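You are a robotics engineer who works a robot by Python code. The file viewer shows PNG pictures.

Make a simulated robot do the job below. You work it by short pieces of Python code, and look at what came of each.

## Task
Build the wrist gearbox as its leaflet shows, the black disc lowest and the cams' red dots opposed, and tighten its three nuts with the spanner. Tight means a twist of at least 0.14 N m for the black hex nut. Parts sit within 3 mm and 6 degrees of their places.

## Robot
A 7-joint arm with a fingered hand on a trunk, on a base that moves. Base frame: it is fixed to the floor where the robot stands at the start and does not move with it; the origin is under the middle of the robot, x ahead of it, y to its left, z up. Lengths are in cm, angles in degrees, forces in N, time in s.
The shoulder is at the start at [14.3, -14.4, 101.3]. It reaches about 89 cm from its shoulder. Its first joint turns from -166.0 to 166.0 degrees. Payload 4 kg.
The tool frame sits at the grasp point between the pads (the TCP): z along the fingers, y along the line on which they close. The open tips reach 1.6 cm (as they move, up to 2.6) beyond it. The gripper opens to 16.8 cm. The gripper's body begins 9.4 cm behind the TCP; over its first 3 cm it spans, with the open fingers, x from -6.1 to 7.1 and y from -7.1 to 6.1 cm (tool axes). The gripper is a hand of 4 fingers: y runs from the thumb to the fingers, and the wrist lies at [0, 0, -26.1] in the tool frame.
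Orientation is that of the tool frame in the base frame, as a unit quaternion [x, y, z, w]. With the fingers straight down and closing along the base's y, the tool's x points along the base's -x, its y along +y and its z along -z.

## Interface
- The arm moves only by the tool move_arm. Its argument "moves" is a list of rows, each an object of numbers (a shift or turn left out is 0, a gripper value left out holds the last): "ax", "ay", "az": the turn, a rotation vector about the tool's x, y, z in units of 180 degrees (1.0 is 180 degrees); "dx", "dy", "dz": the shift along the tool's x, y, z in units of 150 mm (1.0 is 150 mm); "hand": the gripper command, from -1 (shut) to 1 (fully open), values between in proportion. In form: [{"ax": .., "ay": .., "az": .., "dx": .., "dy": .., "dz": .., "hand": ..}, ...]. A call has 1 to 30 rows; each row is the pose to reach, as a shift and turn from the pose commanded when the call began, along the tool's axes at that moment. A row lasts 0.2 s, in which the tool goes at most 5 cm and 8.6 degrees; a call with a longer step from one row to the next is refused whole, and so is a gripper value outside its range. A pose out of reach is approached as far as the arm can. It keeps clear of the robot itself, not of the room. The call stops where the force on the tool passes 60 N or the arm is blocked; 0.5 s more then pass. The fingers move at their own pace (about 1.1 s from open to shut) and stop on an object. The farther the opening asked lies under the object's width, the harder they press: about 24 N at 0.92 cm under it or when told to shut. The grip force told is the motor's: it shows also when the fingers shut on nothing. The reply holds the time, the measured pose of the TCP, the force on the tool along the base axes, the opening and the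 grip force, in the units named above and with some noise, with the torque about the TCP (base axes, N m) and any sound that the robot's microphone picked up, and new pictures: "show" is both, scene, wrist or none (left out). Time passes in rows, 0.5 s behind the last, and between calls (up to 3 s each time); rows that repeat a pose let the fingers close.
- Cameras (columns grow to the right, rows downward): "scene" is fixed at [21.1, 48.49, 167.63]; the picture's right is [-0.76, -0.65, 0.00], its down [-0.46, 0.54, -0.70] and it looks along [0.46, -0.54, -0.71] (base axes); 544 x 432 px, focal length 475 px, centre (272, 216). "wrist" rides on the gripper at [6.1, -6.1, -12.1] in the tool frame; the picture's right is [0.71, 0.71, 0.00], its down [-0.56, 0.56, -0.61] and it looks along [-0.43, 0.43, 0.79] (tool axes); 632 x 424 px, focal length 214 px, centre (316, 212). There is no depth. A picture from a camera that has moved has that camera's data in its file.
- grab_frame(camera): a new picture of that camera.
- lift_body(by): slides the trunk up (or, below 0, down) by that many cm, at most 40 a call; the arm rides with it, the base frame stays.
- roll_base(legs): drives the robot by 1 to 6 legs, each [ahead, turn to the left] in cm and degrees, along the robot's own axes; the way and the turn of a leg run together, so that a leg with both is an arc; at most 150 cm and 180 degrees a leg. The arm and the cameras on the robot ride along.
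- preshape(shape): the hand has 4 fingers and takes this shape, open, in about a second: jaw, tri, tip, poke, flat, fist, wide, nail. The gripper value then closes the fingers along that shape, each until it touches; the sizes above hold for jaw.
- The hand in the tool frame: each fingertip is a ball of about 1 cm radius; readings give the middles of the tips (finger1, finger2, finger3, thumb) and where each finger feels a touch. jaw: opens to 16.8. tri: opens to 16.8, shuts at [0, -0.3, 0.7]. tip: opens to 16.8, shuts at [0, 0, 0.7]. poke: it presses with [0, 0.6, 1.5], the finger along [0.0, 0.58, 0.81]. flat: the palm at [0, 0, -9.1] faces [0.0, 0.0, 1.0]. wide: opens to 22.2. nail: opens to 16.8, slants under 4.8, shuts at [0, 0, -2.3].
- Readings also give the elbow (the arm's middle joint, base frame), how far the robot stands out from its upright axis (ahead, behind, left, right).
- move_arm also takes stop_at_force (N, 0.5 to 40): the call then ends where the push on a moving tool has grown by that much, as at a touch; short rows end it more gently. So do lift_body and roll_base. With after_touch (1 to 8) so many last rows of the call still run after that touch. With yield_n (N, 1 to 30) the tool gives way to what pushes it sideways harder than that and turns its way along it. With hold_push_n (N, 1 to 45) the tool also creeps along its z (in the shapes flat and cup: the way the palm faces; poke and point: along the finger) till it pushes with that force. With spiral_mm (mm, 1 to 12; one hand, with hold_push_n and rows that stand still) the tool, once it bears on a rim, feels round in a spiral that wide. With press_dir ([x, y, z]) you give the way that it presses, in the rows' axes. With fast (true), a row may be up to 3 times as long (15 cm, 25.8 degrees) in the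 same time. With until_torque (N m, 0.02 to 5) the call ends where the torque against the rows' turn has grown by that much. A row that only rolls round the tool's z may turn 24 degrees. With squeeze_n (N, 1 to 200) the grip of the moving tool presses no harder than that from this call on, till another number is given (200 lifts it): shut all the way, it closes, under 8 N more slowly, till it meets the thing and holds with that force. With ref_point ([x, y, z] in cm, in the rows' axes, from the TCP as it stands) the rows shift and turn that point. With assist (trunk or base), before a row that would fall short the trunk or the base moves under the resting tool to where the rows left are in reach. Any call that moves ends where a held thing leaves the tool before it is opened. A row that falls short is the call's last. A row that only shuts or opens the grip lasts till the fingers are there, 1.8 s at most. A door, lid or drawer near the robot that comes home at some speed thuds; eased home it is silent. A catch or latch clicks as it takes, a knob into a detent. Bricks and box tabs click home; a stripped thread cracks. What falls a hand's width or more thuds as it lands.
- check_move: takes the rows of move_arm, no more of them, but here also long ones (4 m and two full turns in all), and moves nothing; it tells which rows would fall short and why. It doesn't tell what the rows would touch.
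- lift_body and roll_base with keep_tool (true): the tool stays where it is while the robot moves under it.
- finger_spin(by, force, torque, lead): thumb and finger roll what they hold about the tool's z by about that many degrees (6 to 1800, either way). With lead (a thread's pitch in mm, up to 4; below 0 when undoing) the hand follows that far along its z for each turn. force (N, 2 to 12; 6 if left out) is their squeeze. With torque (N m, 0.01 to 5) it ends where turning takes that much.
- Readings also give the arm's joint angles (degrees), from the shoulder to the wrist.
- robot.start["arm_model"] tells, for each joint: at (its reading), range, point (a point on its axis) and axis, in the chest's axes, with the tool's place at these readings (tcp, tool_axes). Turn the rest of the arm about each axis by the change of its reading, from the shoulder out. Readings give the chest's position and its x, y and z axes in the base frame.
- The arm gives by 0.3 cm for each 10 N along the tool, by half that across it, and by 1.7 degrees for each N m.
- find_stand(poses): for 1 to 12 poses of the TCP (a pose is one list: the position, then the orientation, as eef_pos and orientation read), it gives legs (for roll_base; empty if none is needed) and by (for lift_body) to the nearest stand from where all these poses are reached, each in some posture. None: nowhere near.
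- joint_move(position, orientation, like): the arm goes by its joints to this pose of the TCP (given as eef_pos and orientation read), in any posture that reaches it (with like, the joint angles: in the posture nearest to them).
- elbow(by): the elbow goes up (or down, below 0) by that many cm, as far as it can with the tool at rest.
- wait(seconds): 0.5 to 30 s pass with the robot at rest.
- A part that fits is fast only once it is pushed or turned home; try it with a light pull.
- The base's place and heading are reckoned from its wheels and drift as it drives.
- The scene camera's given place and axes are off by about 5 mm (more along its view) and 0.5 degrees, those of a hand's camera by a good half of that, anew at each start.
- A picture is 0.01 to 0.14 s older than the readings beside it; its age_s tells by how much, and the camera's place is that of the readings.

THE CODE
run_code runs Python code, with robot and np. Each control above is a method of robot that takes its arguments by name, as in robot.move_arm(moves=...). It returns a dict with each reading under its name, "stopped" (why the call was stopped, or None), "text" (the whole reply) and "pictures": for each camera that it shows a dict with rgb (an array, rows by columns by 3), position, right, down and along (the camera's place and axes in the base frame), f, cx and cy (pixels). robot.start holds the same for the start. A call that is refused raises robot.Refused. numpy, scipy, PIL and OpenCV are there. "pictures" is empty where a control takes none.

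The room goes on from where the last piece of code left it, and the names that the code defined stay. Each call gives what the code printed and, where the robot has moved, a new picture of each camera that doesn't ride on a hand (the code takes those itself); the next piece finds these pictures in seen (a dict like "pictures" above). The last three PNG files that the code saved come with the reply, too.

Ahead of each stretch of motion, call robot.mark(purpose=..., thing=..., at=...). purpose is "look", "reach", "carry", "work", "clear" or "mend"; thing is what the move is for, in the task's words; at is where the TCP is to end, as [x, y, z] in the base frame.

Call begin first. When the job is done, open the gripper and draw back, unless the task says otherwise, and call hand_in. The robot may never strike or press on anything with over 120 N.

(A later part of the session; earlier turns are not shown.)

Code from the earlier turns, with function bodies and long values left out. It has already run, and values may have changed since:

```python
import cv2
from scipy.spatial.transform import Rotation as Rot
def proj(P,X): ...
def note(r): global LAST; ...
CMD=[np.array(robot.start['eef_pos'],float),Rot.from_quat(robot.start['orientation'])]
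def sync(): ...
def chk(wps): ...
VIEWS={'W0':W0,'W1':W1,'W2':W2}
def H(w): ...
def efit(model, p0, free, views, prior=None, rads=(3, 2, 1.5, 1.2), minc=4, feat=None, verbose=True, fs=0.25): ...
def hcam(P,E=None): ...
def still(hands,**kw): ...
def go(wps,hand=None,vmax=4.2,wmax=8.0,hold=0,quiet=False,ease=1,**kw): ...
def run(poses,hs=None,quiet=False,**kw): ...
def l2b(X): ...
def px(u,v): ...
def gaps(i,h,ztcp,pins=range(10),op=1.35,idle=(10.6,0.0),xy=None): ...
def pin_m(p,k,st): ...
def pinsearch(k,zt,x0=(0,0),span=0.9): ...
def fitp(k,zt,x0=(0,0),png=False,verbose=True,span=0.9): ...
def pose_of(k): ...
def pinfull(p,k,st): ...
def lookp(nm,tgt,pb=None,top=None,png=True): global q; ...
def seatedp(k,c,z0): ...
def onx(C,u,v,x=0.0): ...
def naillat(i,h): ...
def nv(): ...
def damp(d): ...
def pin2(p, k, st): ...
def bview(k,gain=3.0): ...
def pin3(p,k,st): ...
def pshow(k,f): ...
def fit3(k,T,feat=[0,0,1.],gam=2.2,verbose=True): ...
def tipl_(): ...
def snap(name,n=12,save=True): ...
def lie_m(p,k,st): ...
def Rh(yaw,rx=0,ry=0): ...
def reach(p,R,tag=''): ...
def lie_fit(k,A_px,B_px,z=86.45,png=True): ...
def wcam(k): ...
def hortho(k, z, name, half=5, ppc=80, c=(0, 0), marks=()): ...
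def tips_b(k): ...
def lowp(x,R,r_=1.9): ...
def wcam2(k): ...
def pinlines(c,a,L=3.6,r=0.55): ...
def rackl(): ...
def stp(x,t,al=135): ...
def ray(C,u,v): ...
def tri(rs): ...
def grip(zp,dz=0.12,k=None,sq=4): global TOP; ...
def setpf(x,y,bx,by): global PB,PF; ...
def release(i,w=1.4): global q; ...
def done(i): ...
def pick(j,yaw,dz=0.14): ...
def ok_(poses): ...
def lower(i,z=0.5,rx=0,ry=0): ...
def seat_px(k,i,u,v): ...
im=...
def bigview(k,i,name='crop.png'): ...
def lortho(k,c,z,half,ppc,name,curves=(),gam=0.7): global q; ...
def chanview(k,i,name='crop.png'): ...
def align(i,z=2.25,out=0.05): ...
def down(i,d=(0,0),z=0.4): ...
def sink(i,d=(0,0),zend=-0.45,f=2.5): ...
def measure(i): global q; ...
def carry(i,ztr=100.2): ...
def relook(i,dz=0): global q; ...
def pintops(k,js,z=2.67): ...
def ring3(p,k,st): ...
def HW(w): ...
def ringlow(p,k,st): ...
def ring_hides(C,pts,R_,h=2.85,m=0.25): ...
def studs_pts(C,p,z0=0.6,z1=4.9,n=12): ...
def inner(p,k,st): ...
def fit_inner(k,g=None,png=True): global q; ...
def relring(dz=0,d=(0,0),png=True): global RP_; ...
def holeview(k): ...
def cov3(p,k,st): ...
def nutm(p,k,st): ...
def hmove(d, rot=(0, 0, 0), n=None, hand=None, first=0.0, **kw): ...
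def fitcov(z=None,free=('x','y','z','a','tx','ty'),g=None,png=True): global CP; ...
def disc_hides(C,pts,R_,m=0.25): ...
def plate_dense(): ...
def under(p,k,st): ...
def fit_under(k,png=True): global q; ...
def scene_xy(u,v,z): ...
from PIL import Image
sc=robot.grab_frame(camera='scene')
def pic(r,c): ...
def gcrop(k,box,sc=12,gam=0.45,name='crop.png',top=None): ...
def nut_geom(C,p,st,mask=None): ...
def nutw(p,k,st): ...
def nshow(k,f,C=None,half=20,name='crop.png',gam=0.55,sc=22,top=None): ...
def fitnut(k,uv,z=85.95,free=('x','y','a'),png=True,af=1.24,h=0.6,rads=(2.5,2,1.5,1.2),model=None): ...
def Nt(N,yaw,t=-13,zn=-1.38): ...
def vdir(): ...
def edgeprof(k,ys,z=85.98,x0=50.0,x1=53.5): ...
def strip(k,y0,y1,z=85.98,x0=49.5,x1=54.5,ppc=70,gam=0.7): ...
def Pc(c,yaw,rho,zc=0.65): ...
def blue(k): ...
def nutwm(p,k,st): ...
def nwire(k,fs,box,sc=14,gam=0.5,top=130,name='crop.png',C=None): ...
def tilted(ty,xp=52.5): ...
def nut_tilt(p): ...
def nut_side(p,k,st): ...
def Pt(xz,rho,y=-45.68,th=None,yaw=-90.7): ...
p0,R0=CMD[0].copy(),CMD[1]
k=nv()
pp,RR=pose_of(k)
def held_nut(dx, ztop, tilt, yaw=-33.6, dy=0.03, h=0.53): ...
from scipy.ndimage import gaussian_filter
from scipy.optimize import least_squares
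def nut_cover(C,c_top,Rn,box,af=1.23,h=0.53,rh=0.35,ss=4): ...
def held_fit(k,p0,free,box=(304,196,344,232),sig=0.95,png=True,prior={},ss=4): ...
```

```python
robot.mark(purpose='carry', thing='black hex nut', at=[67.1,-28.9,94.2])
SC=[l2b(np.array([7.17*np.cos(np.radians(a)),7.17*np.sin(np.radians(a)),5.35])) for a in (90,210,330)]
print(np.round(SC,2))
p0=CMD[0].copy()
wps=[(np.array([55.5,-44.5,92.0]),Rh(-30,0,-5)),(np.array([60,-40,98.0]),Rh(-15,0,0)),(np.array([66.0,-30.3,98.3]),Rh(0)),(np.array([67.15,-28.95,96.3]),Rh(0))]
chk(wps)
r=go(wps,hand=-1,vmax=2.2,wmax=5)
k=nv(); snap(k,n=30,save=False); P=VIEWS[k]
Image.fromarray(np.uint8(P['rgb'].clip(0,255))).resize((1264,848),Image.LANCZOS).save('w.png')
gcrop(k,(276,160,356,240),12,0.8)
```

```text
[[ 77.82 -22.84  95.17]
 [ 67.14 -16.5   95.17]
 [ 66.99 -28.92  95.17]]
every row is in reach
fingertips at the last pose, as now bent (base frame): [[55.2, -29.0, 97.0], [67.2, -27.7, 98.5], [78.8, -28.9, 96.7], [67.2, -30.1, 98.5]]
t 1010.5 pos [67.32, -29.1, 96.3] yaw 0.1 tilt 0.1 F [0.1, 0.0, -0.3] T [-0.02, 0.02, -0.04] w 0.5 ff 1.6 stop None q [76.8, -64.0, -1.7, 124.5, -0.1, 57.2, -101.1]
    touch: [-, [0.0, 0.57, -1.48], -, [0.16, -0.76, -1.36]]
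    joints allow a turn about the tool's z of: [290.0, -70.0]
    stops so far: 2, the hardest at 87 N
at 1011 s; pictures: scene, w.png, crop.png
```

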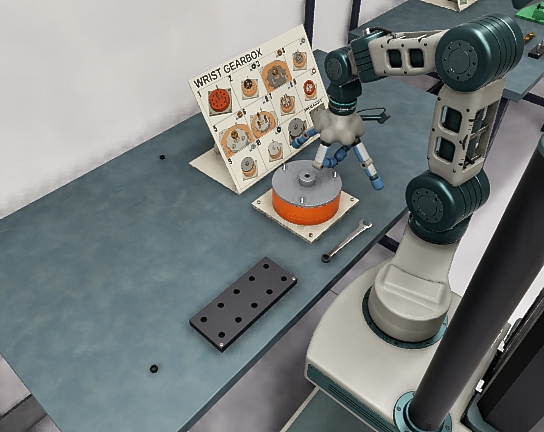

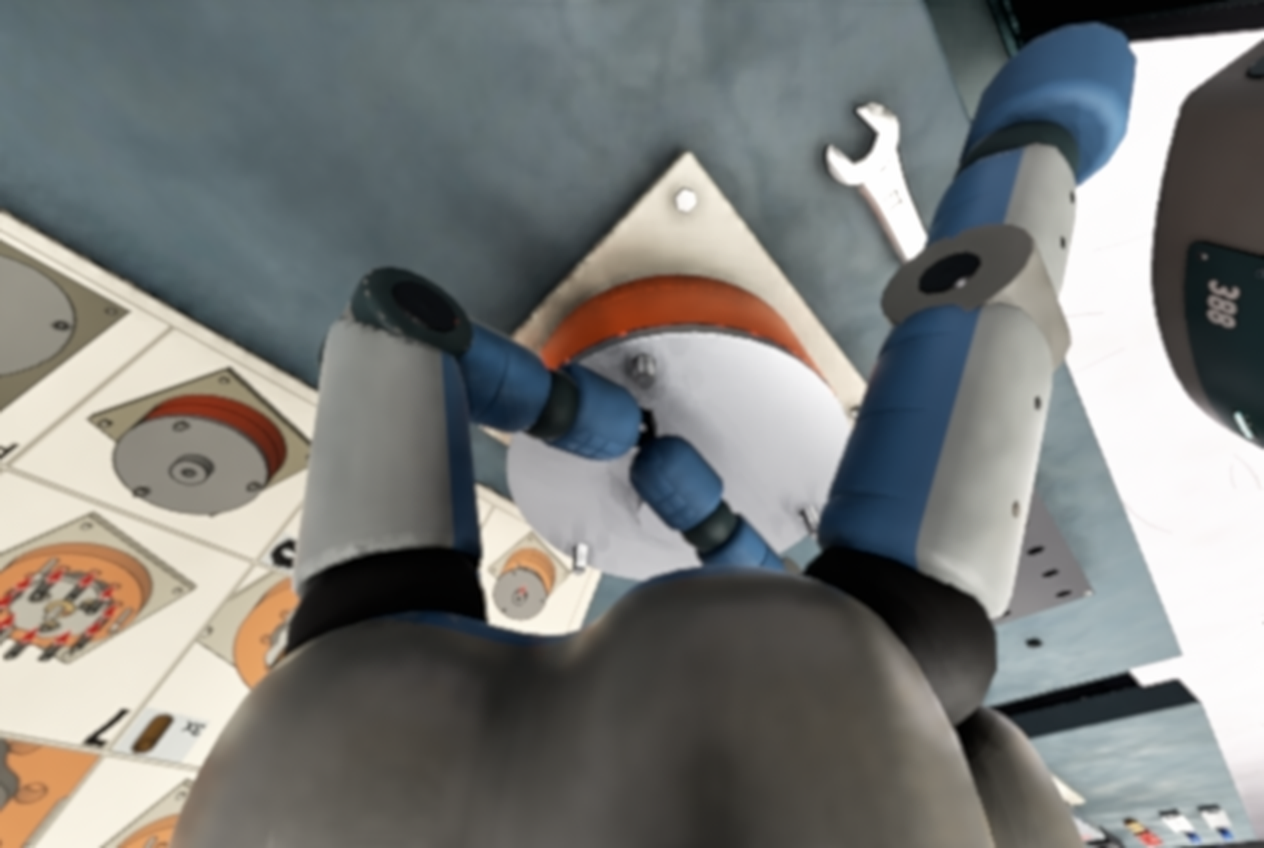

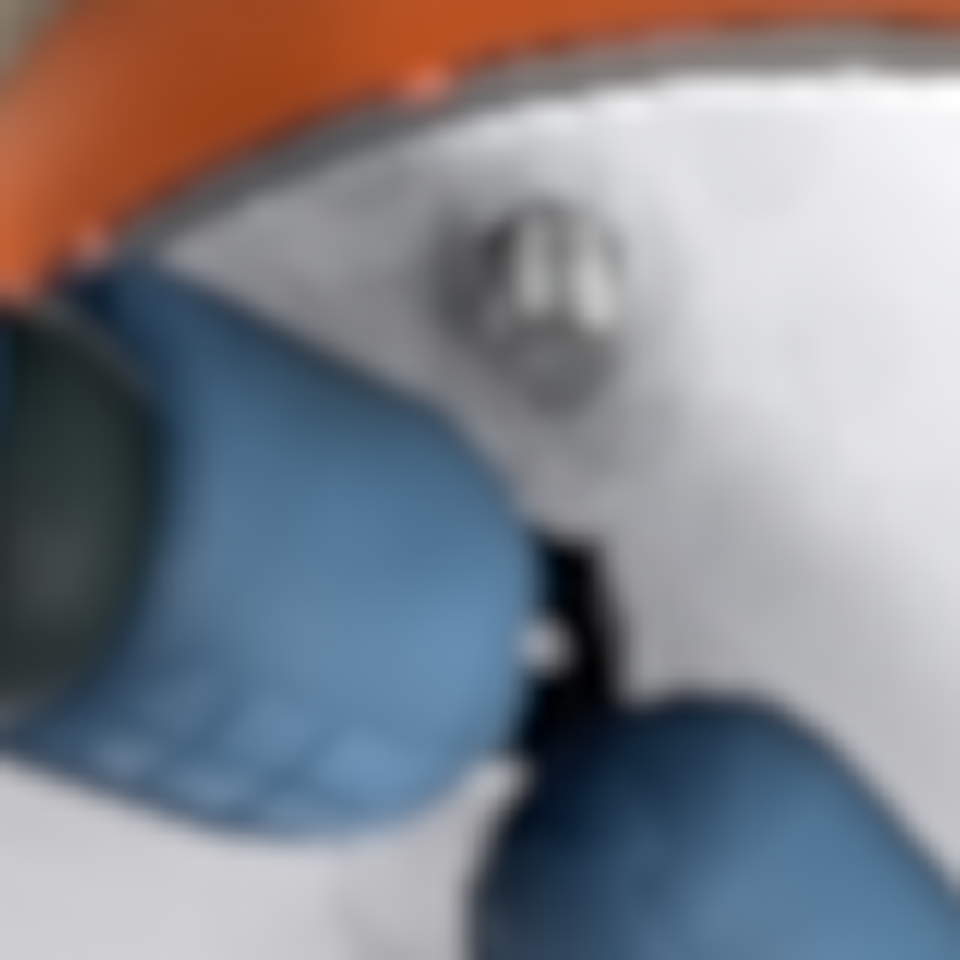

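```python
snap(k,n=60,save=False)
def capm(p,k,st,cam=hcam):
    C=cam(VIEWS[k]) if cam is hcam else cam(k)
    Rm_=Rot.from_rotvec(np.radians([p.get('tx',0),p.get('ty',0),0])).as_matrix(); c=np.array([p['x'],p['y'],p['z']])
    th=np.radians(np.arange(0,360,2.5)); P_=[np.c_[p['R']*np.cos(th),p['R']*np.sin(th),0*th]]; T_=[np.c_[-np.sin(th),np.cos(th),0*th]]
    pts=np.vstack(P_)@Rm_.T+c; tan=np.vstack(T_)@Rm_.T
    if st is None:
        uv=np.round(proj(C,pts)).astype(int); ok=(uv[:,0]>3)&(uv[:,0]<628)&(uv[:,1]>3)&(uv[:,1]<420)
        uv=np.clip(uv,0,[631,423]); ok&=~HM[uv[:,1],uv[:,0]]
        st=dict(ok=ok)
    return C,pts,tan,st['ok'],st
def mkHM(polys):
    m=np.zeros((424,632),np.uint8)
    for q_ in polys: cv2.fillPoly(m,[np.array(q_,np.int32)//2],1)
    return cv2.dilate(m,np.ones((7,7),np.uint8))>0
NAILPOLY=[[(320,320),(385,262),(470,315),(570,360),(645,400),(655,440),(620,462),(540,440),(470,405),(482,610),(280,650)],
 [(632,455),(670,432),(722,475),(745,515),(810,575),(690,580),(690,540),(640,505)],
 [(805,575),(822,510),(880,300),(960,150),(1090,15),(1140,60),(1070,350),(1000,640),(1090,848),(200,848),(290,640),(480,612),(580,630),(650,578)]]
HM=mkHM(NAILPOLY)
pp,RR=pose_of(k); g=RR.T@(np.array([70.65,-22.76,93.5])-pp); print(g)
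cf=efit(capm,dict(x=g[0],y=g[1],z=g[2],R=8.26),('x','y','z'),[k],rads=(4,3,2,1.5,1.2),minc=6)
print('cover world',pp+RR@np.array([cf['x'],cf['y'],cf['z']]))
C=hcam(VIEWS[k])
def drawc(k,curves,box,sc,name='crop.png',gam=0.8,top=255,C=None):
    C=C or hcam(VIEWS[k])
    im=np.clip(VIEWS[k]['rgb'][box[1]:box[3],box[0]:box[2]].astype(float)/top,0,1)**gam*255
    im=cv2.resize(im,None,fx=sc,fy=sc,interpolation=cv2.INTER_CUBIC).clip(0,255).astype(np.uint8)
    for pts,col in curves:
        for a in (proj(C,pts)-box[:2]+0.5)*sc: cv2.circle(im,(int(a[0]),int(a[1])),1,col,-1)
    Image.fromarray(im).save(name)
def cir(c,r_,n=40):
    th=np.linspace(0,2*np.pi,n,endpoint=False); return np.c_[c[0]+r_*np.cos(th),c[1]+r_*np.sin(th),np.full(n,c[2])]
cc=np.array([cf['x'],cf['y'],cf['z']]); cur=[(cir(cc,8.26,300),(0,255,0))]
for a in (-0.7,119.3,239.3):
    s=cc+7.17*np.array([np.cos(np.radians(a)),np.sin(np.radians(a)),0]); cur+=[(cir(s,0.34,24),(255,255,0)),(cir(s+[0,0,1.68],0.34,24),(255,0,0))]
print(s+[0,0,1.68])
drawc(k,cur,(245,150,435,300),7)
drawc(k,cur,(305,170,339,204),28,name='c2.png')
```

```text
[ 3.35  6.27 -2.76]
x=3.212(0.009) y=6.338(0.007) z=-2.663(0.014) | n [73] rms 0.25
cover world [ 70.51 -22.69  93.6 ]
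[-0.45  0.17 -0.98]
at 1011 s; pictures: crop.png, c2.png
```

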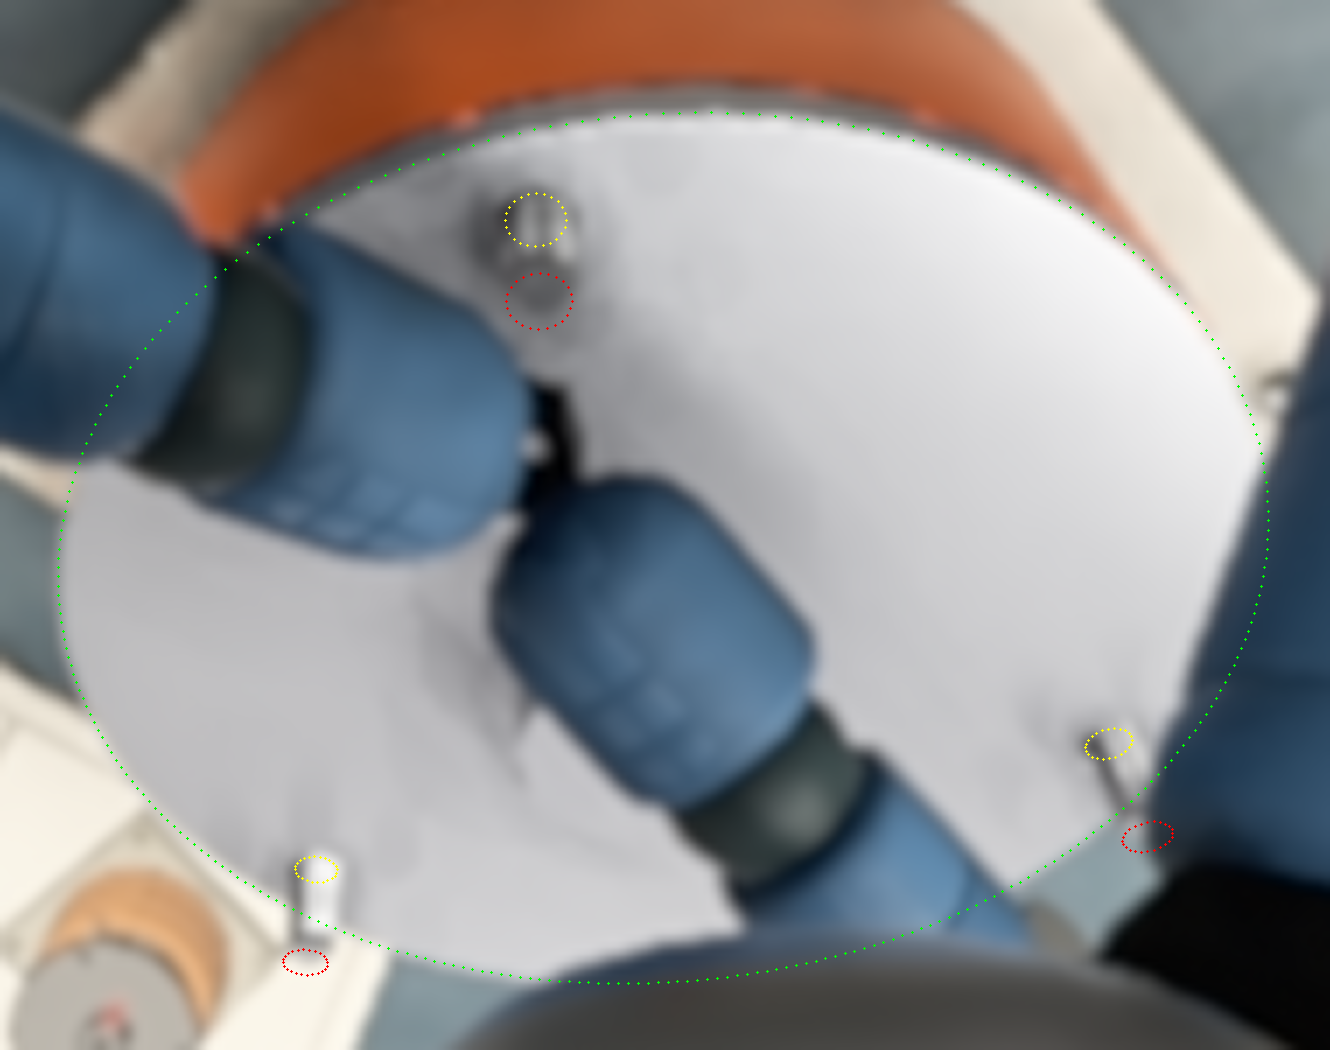

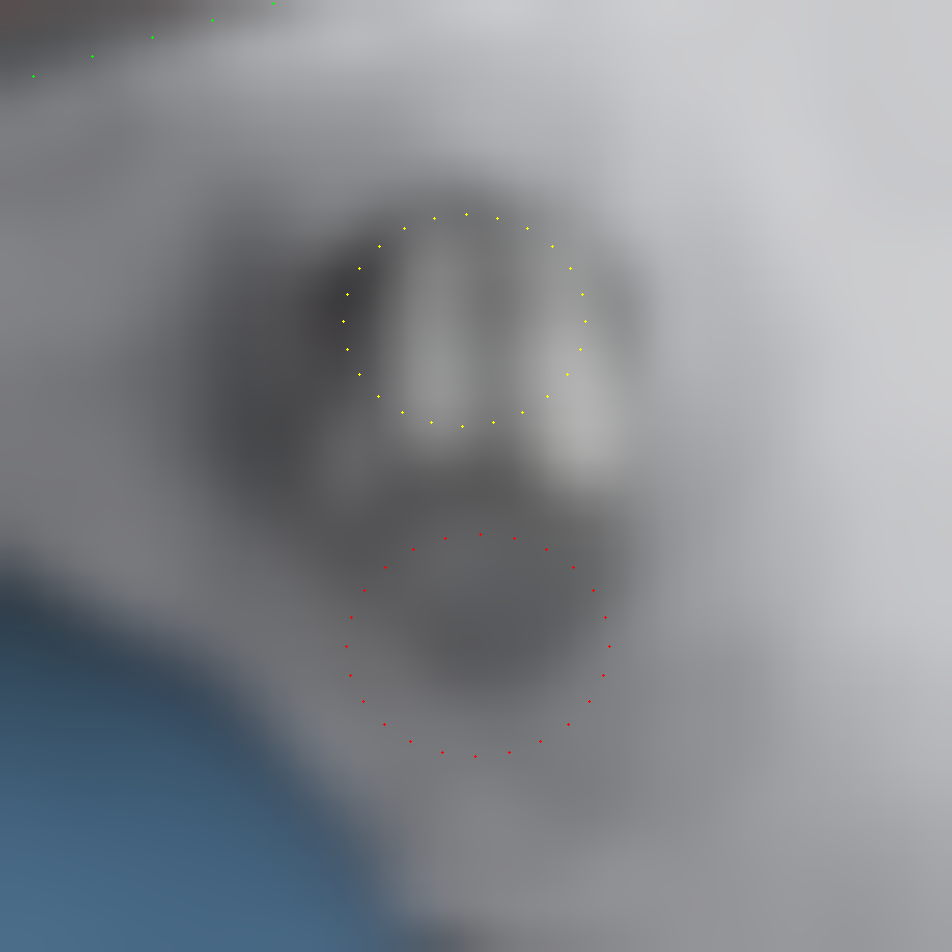

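```python
gcrop(k,(308,198,338,230),30,1.0,name='c2.png',top=190)
def held_fit(k,p0,free,box=(304,196,344,232),sig=0.95,png=True,prior={},ss=4,thumb=(302.5,211.0,18.0),f2=None):
    P=VIEWS[k]; C=hcam(P); im=P['rgb'][box[1]:box[3],box[0]:box[2]].astype(float)
    g=im[...,0]
    vv,uu=np.mgrid[:g.shape[0],:g.shape[1]]; U=uu+box[0]; V=vv+box[1]
    us=(np.arange((box[2]-box[0])*ss)+0.5)/ss-0.5+box[0]; vs=(np.arange((box[3]-box[1])*ss)+0.5)/ss-0.5+box[1]; Us,Vs=np.meshgrid(us,vs)
    ok=(V<217+np.clip((327-U)*0.8,0,9))&(U>316)
    def down(a,s): return gaussian_filter(a,s*ss).reshape(box[3]-box[1],ss,box[2]-box[0],ss).mean((1,3))
    def model(p):
        Rn=(Rot.from_euler('y',p['t'],degrees=True)*Rot.from_euler('x',p.get('rx',0),degrees=True)*Rot.from_euler('z',p['a'],degrees=True)).as_matrix()
        cv_=nut_cover(C,np.array([p['x'],p['y'],p['z']]),Rn,box,rh=p['rh'],af=p['af'],ss=ss)
        th=np.clip(0.5-(np.hypot(Us-p['tu']+p['tr'],Vs-p['tv'])-p['tr'])/0.3,0,1)
        return down(cv_*(1-th),p['s']),down(th,p['s'])
    p0=dict(dict(tu=320.5,tv=210.5,tr=18,s=sig),**p0)
    m=ok&(gaussian_filter(model(p0)[0],2.0)>0.03)
    def res(x):
        p=dict(p0); p.update(zip(free,x)); c,t=model(p); c=c[m]; t=t[m]; b=1-c-t
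        du=(uu[m]-uu[m].mean()); dv=(vv[m]-vv[m].mean())
        A=np.c_[c,b,b*du,b*dv,t,t*dv]
        co=np.linalg.lstsq(A,g[m],rcond=None)[0]; res.fit=A@co
        return np.r_[(A@co-g[m])/6,[(p[n]-mu)/s for n,(mu,s) in prior.items()]]
    sc=[dict(t=1,a=1,rx=1,tu=0.2,tv=0.5,tr=1,s=0.05).get(n,0.02) for n in free]
    sol=least_squares(res,[p0[n] for n in free],x_scale=sc,max_nfev=25,jac=lambda x:np.array([(res(x+np.eye(len(x))[i]*sc[i]*0.5)-res(x-np.eye(len(x))[i]*sc[i]*0.5))/sc[i] for i in range(len(x))]).T)
    p=dict(p0); p.update(zip(free,sol.x)); cov=np.linalg.pinv(sol.jac.T@sol.jac); res(sol.x)
    print(' '.join('%s=%.3f(%.3f)'%(n,p[n],np.sqrt(cov[i,i])) for i,n in enumerate(free)),'n',m.sum(),'rms %.2f'%(6*np.sqrt(np.mean(sol.fun**2))))
    if png:
        mod=g*0.6; mod[m]=res.fit
        o=np.hstack([g*np.where(m,1,0.6),mod]); o=np.clip(o/g[m].max(),0,1)**0.8*255
        Image.fromarray(cv2.resize(o,None,fx=14,fy=14,interpolation=cv2.INTER_NEAREST).astype(np.uint8)).save('crop.png')
    return p
for t0 in (5,-8):
    hn=held_fit(k,dict(x=-0.15,y=0.0,z=1.6,t=t0,a=0,rh=0.38,af=1.21),('x','y','z','t','a','rh','tu','tv','s'),prior=dict(y=(0.0,0.05),z=(1.55,0.06),a=(0,2),rh=(0.39,0.03)))
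```

```text
x=-0.122(0.021) y=-0.017(0.026) z=1.517(0.042) t=2.485(0.905) a=-0.025(0.684) rh=0.452(0.008) tu=320.454(0.072) tv=209.883(0.150) s=1.141(0.041) n 269 rms 5.87
x=-0.122(0.021) y=-0.005(0.026) z=1.509(0.043) t=1.199(0.938) a=-0.226(0.660) rh=0.441(0.008) tu=320.382(0.076) tv=210.144(0.173) s=1.136(0.041) n 244 rms 5.64
at 1011 s; pictures: c2.png, crop.png
```

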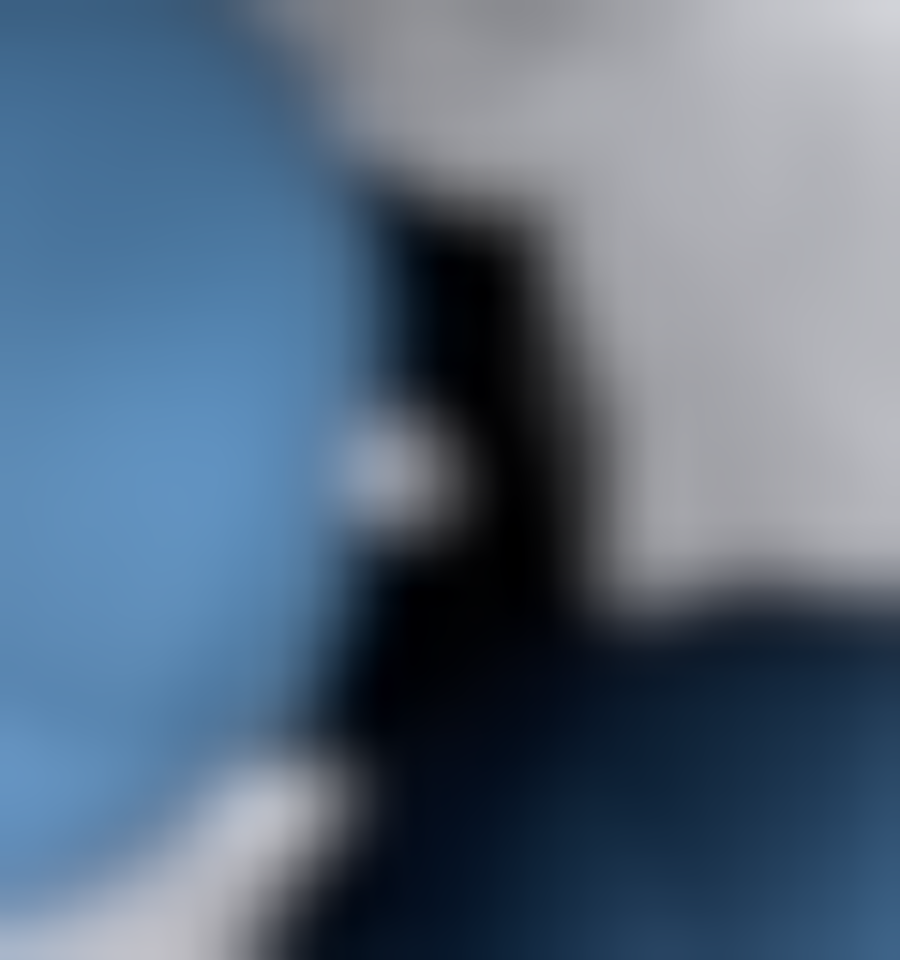

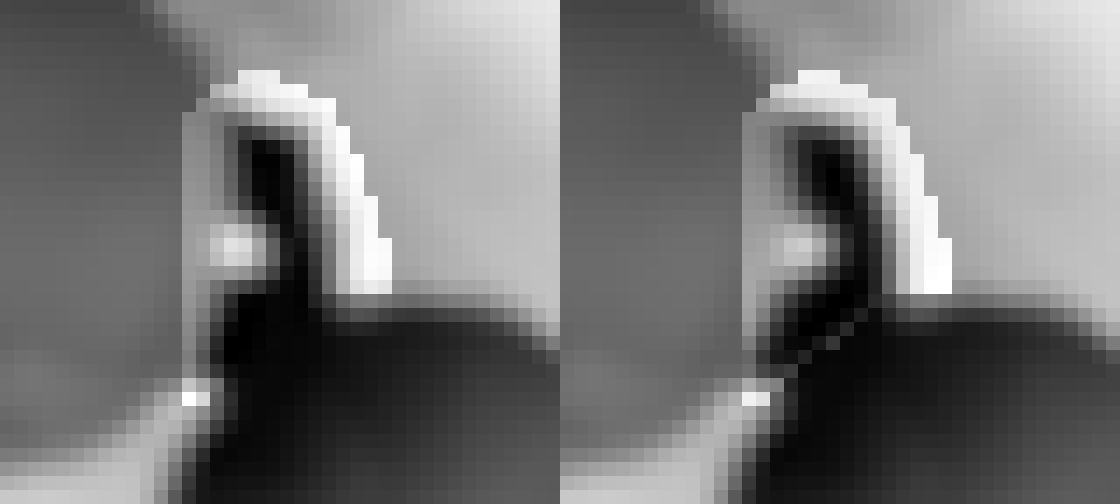

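```python
def studfit(az,g=None,png=False,n=20):
    global k,cf
    k=nv(); snap(k,n=n,save=False); pp,RR=pose_of(k); g=RR.T@(np.array([70.55,-22.72,93.58])-pp)
    rv=np.degrees(Rot.from_matrix(RR.T).as_rotvec()); up=RR.T@[0,0,1.0]
    tx,ty=np.degrees(-up[1]),np.degrees(up[0])
    cf=efit(capm,dict(x=g[0],y=g[1],z=g[2],R=8.26,tx=tx,ty=ty),('x','y','z'),[k],rads=(4,3,2,1.5,1.2),minc=6,verbose=False)
    cc=np.array([cf['x'],cf['y'],cf['z']])
    s=cc+RR.T@(7.17*np.array([np.cos(np.radians(az)),np.sin(np.radians(az)),0]))
    print('tcp',np.round(pp,2),'cover',np.round(pp+RR@cc,2),'stud base in hand',np.round(s,2))
    return s,pp,RR
p0,R0=CMD[0].copy(),CMD[1]
poses=[(p0+np.array(d),R0) for d in ([-0.1,0.06,-0.2],[-0.22,0.13,-0.6],[-0.28,0.16,-1.0],[-0.28,0.16,-1.35],[-0.28,0.16,-1.5])]
r=run(poses,hs=[-1]*len(poses))
s,pp,RR=studfit(239.3)
drawc(k,[(cir(s,0.4,24),(255,255,0)),(cir(s+[0,0,1.25],0.4,24),(255,0,0)),(cir(s+[0,0,1.6],0.2,12),(0,255,0))],(296,180,346,230),18)
```

```text
t 1011.9 pos [67.06, -28.78, 94.63] yaw 0.1 tilt 0.1 F [-0.1, 0.0, 0.0] T [0.01, 0.02, 0.01] w 0.5 ff 2.0 stop None q [77.0, -64.4, -0.7, 126.9, -0.2, 53.8, -100.8]
    touch: [-, [0.11, 0.63, -1.55], -, [0.14, -0.72, -1.4]]
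    joints allow a turn about the tool's z of: [290.0, -70.0]
    stops so far: 2, the hardest at 87 N
   tips [[11.95, -0.04, -0.89], [-0.05, 1.23, -2.41], [-11.59, -0.06, -0.64], [0.05, -1.18, -2.43]]
tcp [ 67.01 -28.83  94.57] cover [ 70.57 -22.63  93.43] stud base in hand [-0.1   0.02 -1.15]
at 1012 s; pictures: scene, crop.png
```

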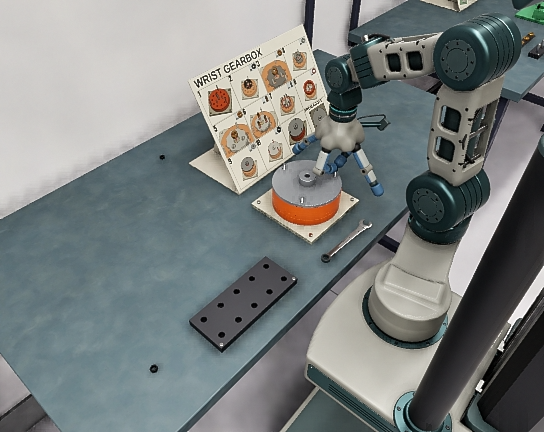

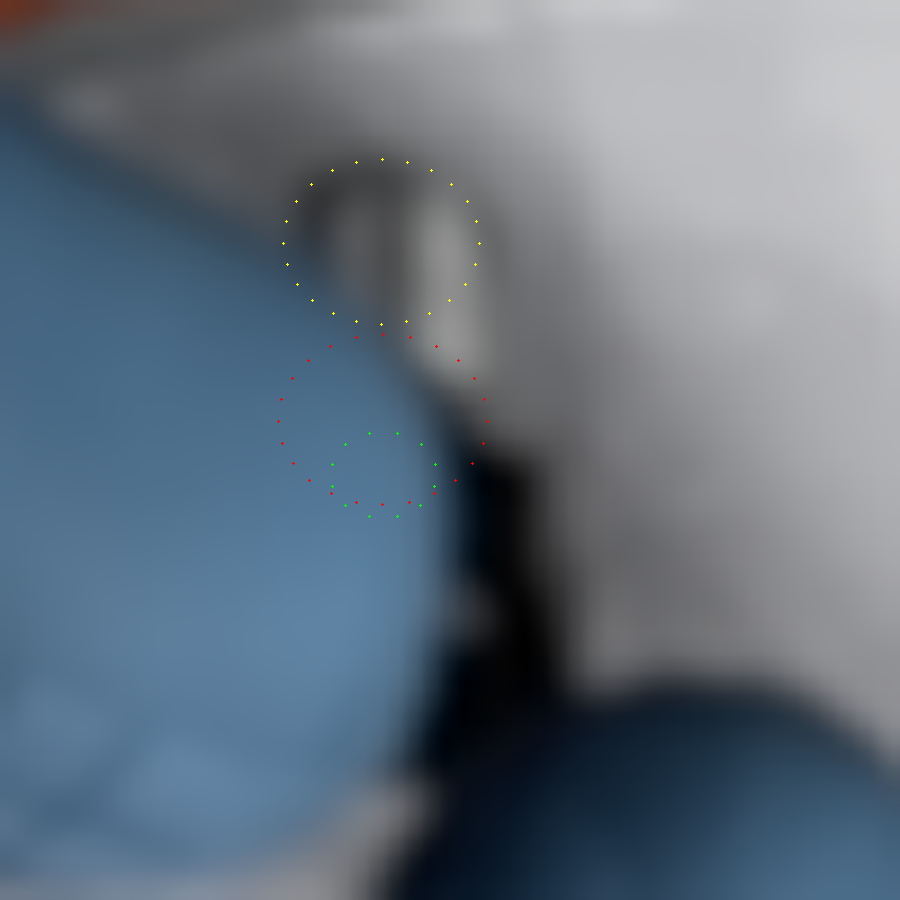

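```python
p0,R0=CMD[0].copy(),CMD[1]
poses=[(p0+np.array([0,0,-d]),R0) for d in (0.15,0.32,0.48,0.62,0.74)]
r=run(poses,hs=[-1]*len(poses))
if r['ft_force'][2]<1.5:
    r=still([-1]*4,hold_push_n=2)
s,pp,RR=studfit(239.3); print(VIEWS[k]['rd']['fingertips'])
drawc(k,[(cir(s,0.4,24),(255,255,0))],(296,185,346,235),18)
```

```text
t 1013.1 pos [66.99, -28.82, 94.06] yaw 0.0 tilt 0.2 F [0.5, -2.2, 2.9] T [0.03, 0.01, 0.0] w 0.58 ff 2.1 stop None q [76.9, -64.3, -0.1, 127.5, -0.2, 52.6, -100.7]
    touch: [-, [-0.06, 0.7, -1.43], -, [0.1, -0.51, -1.54]]
    joints allow a turn about the tool's z of: [290.0, -70.0]
    stops so far: 2, the hardest at 87 N
   tips [[11.95, -0.04, -0.89], [-0.05, 1.23, -2.41], [-11.59, -0.06, -0.64], [0.05, -1.18, -2.43]]
tcp [ 67.   -28.83  94.03] cover [ 70.51 -22.67  93.47] stud base in hand [-0.15 -0.   -0.56]
[[11.95, -0.04, -0.89], [-0.05, 1.23, -2.41], [-11.59, -0.06, -0.64], [0.05, -1.18, -2.43]]
at 1013 s; pictures: scene, crop.png
```

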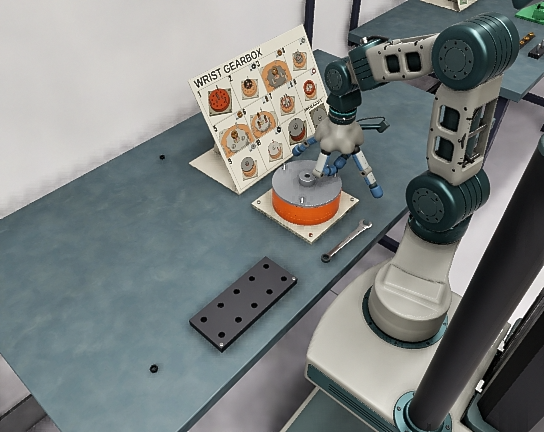

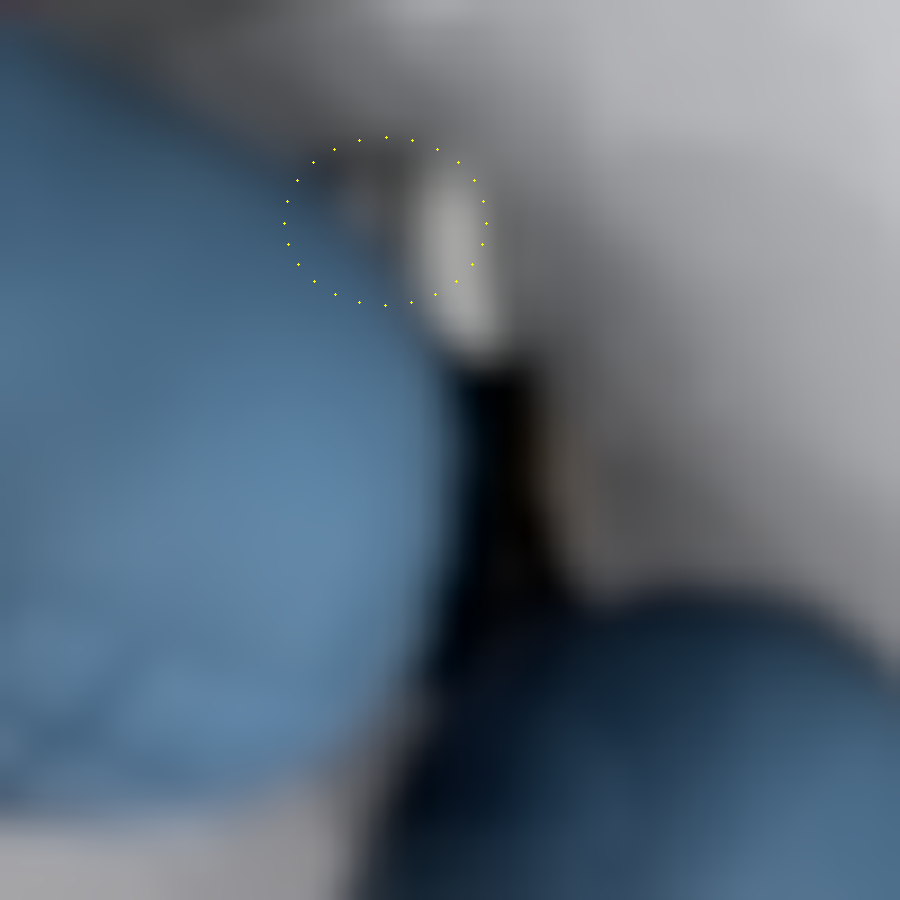

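```python
def fmean(n=25):
    F=[];T=[]
    for i in range(n):
        r_=robot.grab_frame(camera='wrist')
        F.append(r_['ft_force']); T.append(r_['ft_torque'])
    return np.mean(F,0).round(2),np.mean(T,0).round(3),np.std(F,0).round(2)
print(fmean())
print(robot.grab_frame(camera='wrist')['text'][:700])
sc=[robot.grab_frame(camera='scene')['pictures']['scene']['rgb'].astype(float) for _ in range(12)]
im=np.mean(sc,0)[150:200,310:360]; Image.fromarray(cv2.resize(im,None,fx=18,fy=18,interpolation=cv2.INTER_CUBIC).clip(0,255).astype(np.uint8)).save('c2.png')
```

```text
Traceback (most recent call last):
  File "code624", line 8, in <module>
    print(fmean())
          ~~~~~^^
  File "code624", line 6, in fmean
    F.append(r_['ft_force']); T.append(r_['ft_torque'])
             ~~^^^^^^^^^^^^
KeyError: 'ft_force'
at 1013 s; pictures: none, as the robot has not moved
```

```python
print(robot.grab_frame(camera='wrist').keys())
r=robot.wait(seconds=0.8); note(r); print(r['text'][:620])
def scrop(box,sc=18,n=12,name='c2.png'):
    im=np.mean([pic(robot.grab_frame(camera='scene'),'scene')['rgb'].astype(float) for _ in range(n)],0)[box[1]:box[3],box[0]:box[2]]
    Image.fromarray(cv2.resize(im,None,fx=sc,fy=sc,interpolation=cv2.INTER_CUBIC).clip(0,255).astype(np.uint8)).save(name)
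scrop((310,145,365,195))
```

```text
dict_keys(['stopped', 'text', 'taken', 'pictures'])
t: 1013.9
eef_pos: [67.0, -28.82, 94.05]
orientation: [0.0, 1.0, 0.001, 0.001]
ft_force: [-0.9, -1.2, 4.0]
mean force: [-0.38, -1.94, 2.99]
ft_torque: [-0.02, -0.01, 0.02]
grip_width: 0.58
finger_force: 2.6
shape: nail
fingertips: [[11.95, -0.04, -0.89], [-0.05, 1.23, -2.41], [-11.59, -0.06, -0.64], [0.05, -1.18, -2.43]]
touch: [-, [0.07, 0.76, -1.37], -, [0.06, -0.6, -1.51]]
joint angles: [76.9, -64.3, -0.1, 127.5, -0.2, 52.6, -100.7]
elbow: [42.21, -23.81, 134.74]
trunk travel left (down, up): [-56.8, 2.2]
robot x, y, heading: [28.71, -7.7, 1.8]
stands out: [50.5, 26.3, 26.7, 30.6]
chest position: [28.75, -7.5,
at 1014 s; pictures: scene, c2.png
```

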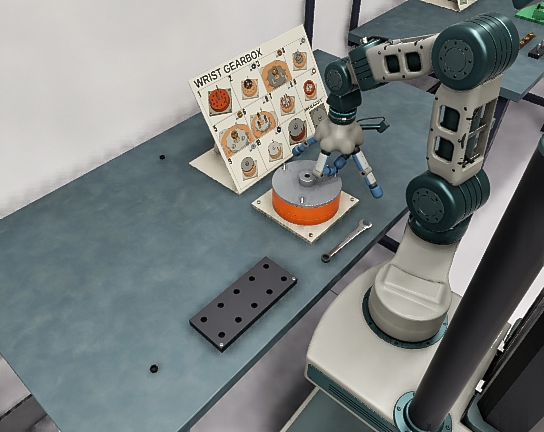

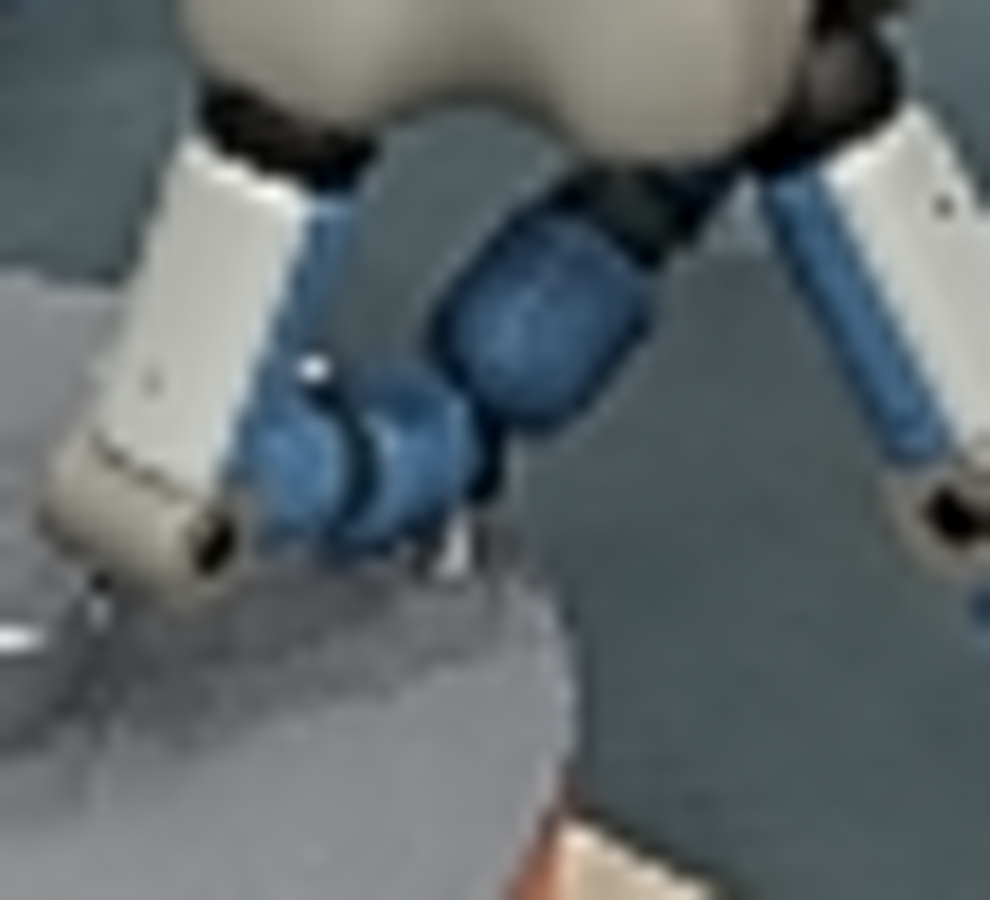

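```python
p0,R0=CMD[0].copy(),CMD[1]; print(p0)
poses=[(p0+np.array([-0.02,-d,0]),R0) for d in (0.04,0.08,0.08,0.08,0.08)]
r=run(poses,hs=[-1]*len(poses),hold_push_n=2)
s,pp,RR=studfit(239.3); print(VIEWS[k]['rd']['fingertips'],CMD[0])
drawc(k,[(cir(s,0.4,24),(255,255,0))],(296,185,346,235),18)
```

```text
[ 66.87 -28.79  94.06]
t 1015.1 pos [67.02, -28.8, 93.95] yaw 0.1 tilt 0.2 F [-0.7, -0.6, 0.9] T [0.05, -0.01, 0.01] w 0.49 ff 1.9 stop None q [76.9, -64.3, 0.2, 127.6, -0.2, 52.2, -100.9]
    mean force: [-0.22, -0.59, 0.57]
    touch: [-, [0.1, 0.6, -1.51], -, [0.1, -0.73, -1.41]]
    joints allow a turn about the tool's z of: [300.0, -70.0]
    stops so far: 2, the hardest at 87 N
   tips [[11.95, -0.04, -0.89], [-0.01, 1.1, -2.37], [-11.59, -0.06, -0.64], [0.05, -1.19, -2.31]]
tcp [ 67.06 -28.77  93.89] cover [ 70.56 -22.56  93.54] stud base in hand [-0.16  0.04 -0.35]
[[11.95, -0.04, -0.89], [-0.01, 1.1, -2.37], [-11.59, -0.06, -0.64], [0.05, -1.19, -2.31]] [ 66.85 -28.87  94.06]
at 1015 s; pictures: scene, crop.png
```

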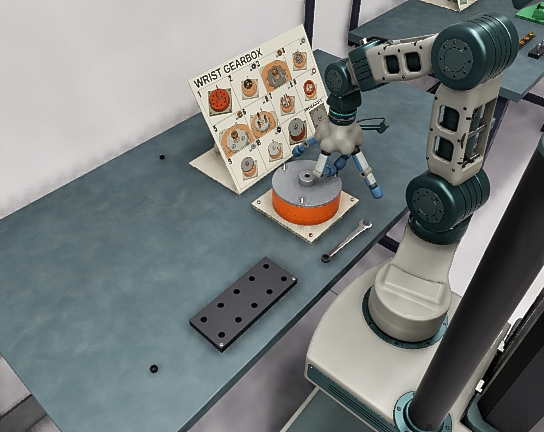

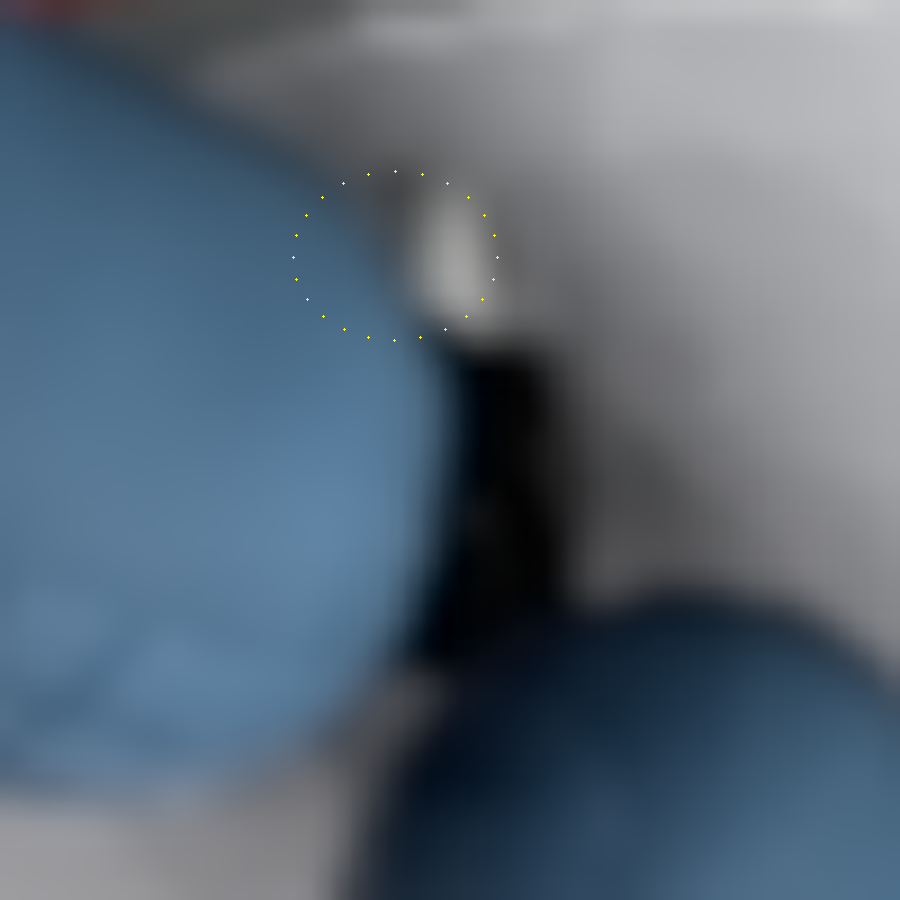

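```python
r=still([-1]*6,hold_push_n=2.5)
s,pp,RR=studfit(239.3); print(VIEWS[k]['rd']['fingertips'],CMD[0], r.get('sound'), r['text'][-300:])
drawc(k,[(cir(s,0.4,24),(255,255,0))],(296,185,346,235),18)
```

```text
t 1016.5 pos [67.02, -28.86, 93.68] yaw 0.1 tilt 0.2 F [0.6, -0.6, 1.3] T [-0.03, -0.02, -0.02] w 0.43 ff 1.6 stop None q [76.9, -64.2, 0.6, 127.9, -0.2, 51.5, -101.0]
    mean force: [-0.44, -0.53, 0.65]
    touch: [-, [0.18, 0.61, -1.45], -, [0.14, -0.65, -1.4]]
    joints allow a turn about the tool's z of: [300.0, -70.0]
    stops so far: 2, the hardest at 87 N
tcp [ 67.05 -28.87  93.6 ] cover [ 70.55 -22.64  93.56] stud base in hand [-0.16  0.06 -0.04]
[[11.95, -0.04, -0.89], [0.03, 1.21, -2.43], [-11.59, -0.06, -0.64], [0.05, -1.19, -2.31]] [ 66.85 -28.87  94.06] None tool's z of: [300.0, -70.0]
trunk travel left (down, up): [-56.8, 2.2]
robot x, y, heading: [28.71, -7.7, 1.8]
stands out: [50.5, 26.3, 26.7, 30.7]
chest position: [28.77, -7.49, 108.36]
chest axes: [[0.9996, 0.0298, 0.0], [-0.0298, 0.9996, 0.0], [0.0, 0.0, 1.0]]
stops so far: 2, the hardest at 87 N
at 1017 s; pictures: scene, crop.png
```

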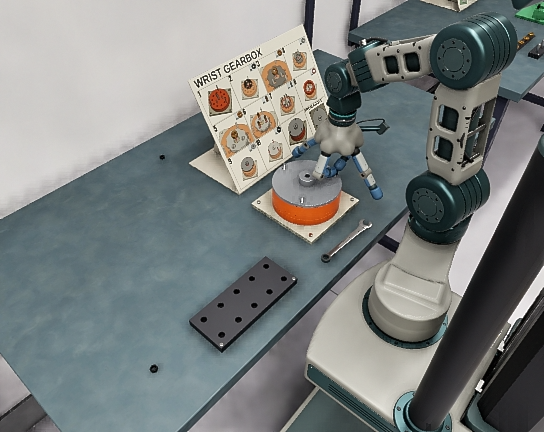

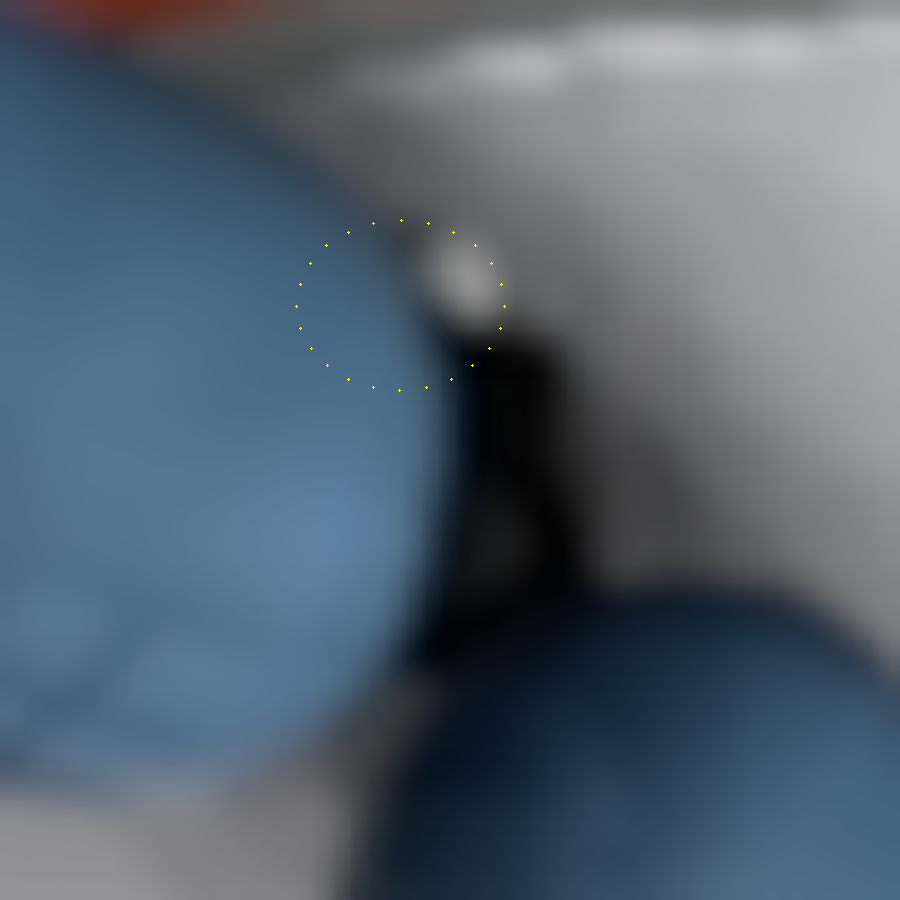

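```python
robot.mark(purpose='clear', thing='black hex nut', at=[66.9,-28.85,97.5])
sync(); p0,R0=CMD[0].copy(),CMD[1]
poses=[(p0+np.array([-0.1*min(1,d),0,d]),R0) for d in (0,0.3,1.2,2.5,3.6,4.2)]
r=run(poses,hs=[H(2.5),H(3.2),H(3.6),H(3.6),H(3.6),H(3.6)],squeeze_n=200)
s,pp,RR=studfit(239.3,n=30)
drawc(k,[(cir(s,0.4,24),(255,255,0))],(292,150,342,200),18)
```

```text
t 1018.8 pos [66.88, -28.87, 97.7] yaw -0.0 tilt 0.1 F [0.3, -0.4, 0.7] T [0.0, -0.02, 0.02] w 3.51 ff 0.1 stop None q [76.3, -63.5, -4.3, 124.0, -0.2, 60.2, -100.9]
    joints allow a turn about the tool's z of: [300.0, -70.0]
    stops so far: 2, the hardest at 87 N
   tips [[12.4, -0.05, -1.2], [-0.04, 2.73, -2.29], [-12.43, 0.07, -1.23], [0.05, -2.88, -2.31]]
tcp [ 66.89 -28.8   97.66] cover [ 70.45 -22.65  93.5 ] stud base in hand [-0.11 -0.02 -4.16]
at 1019 s; pictures: scene, crop.png
```

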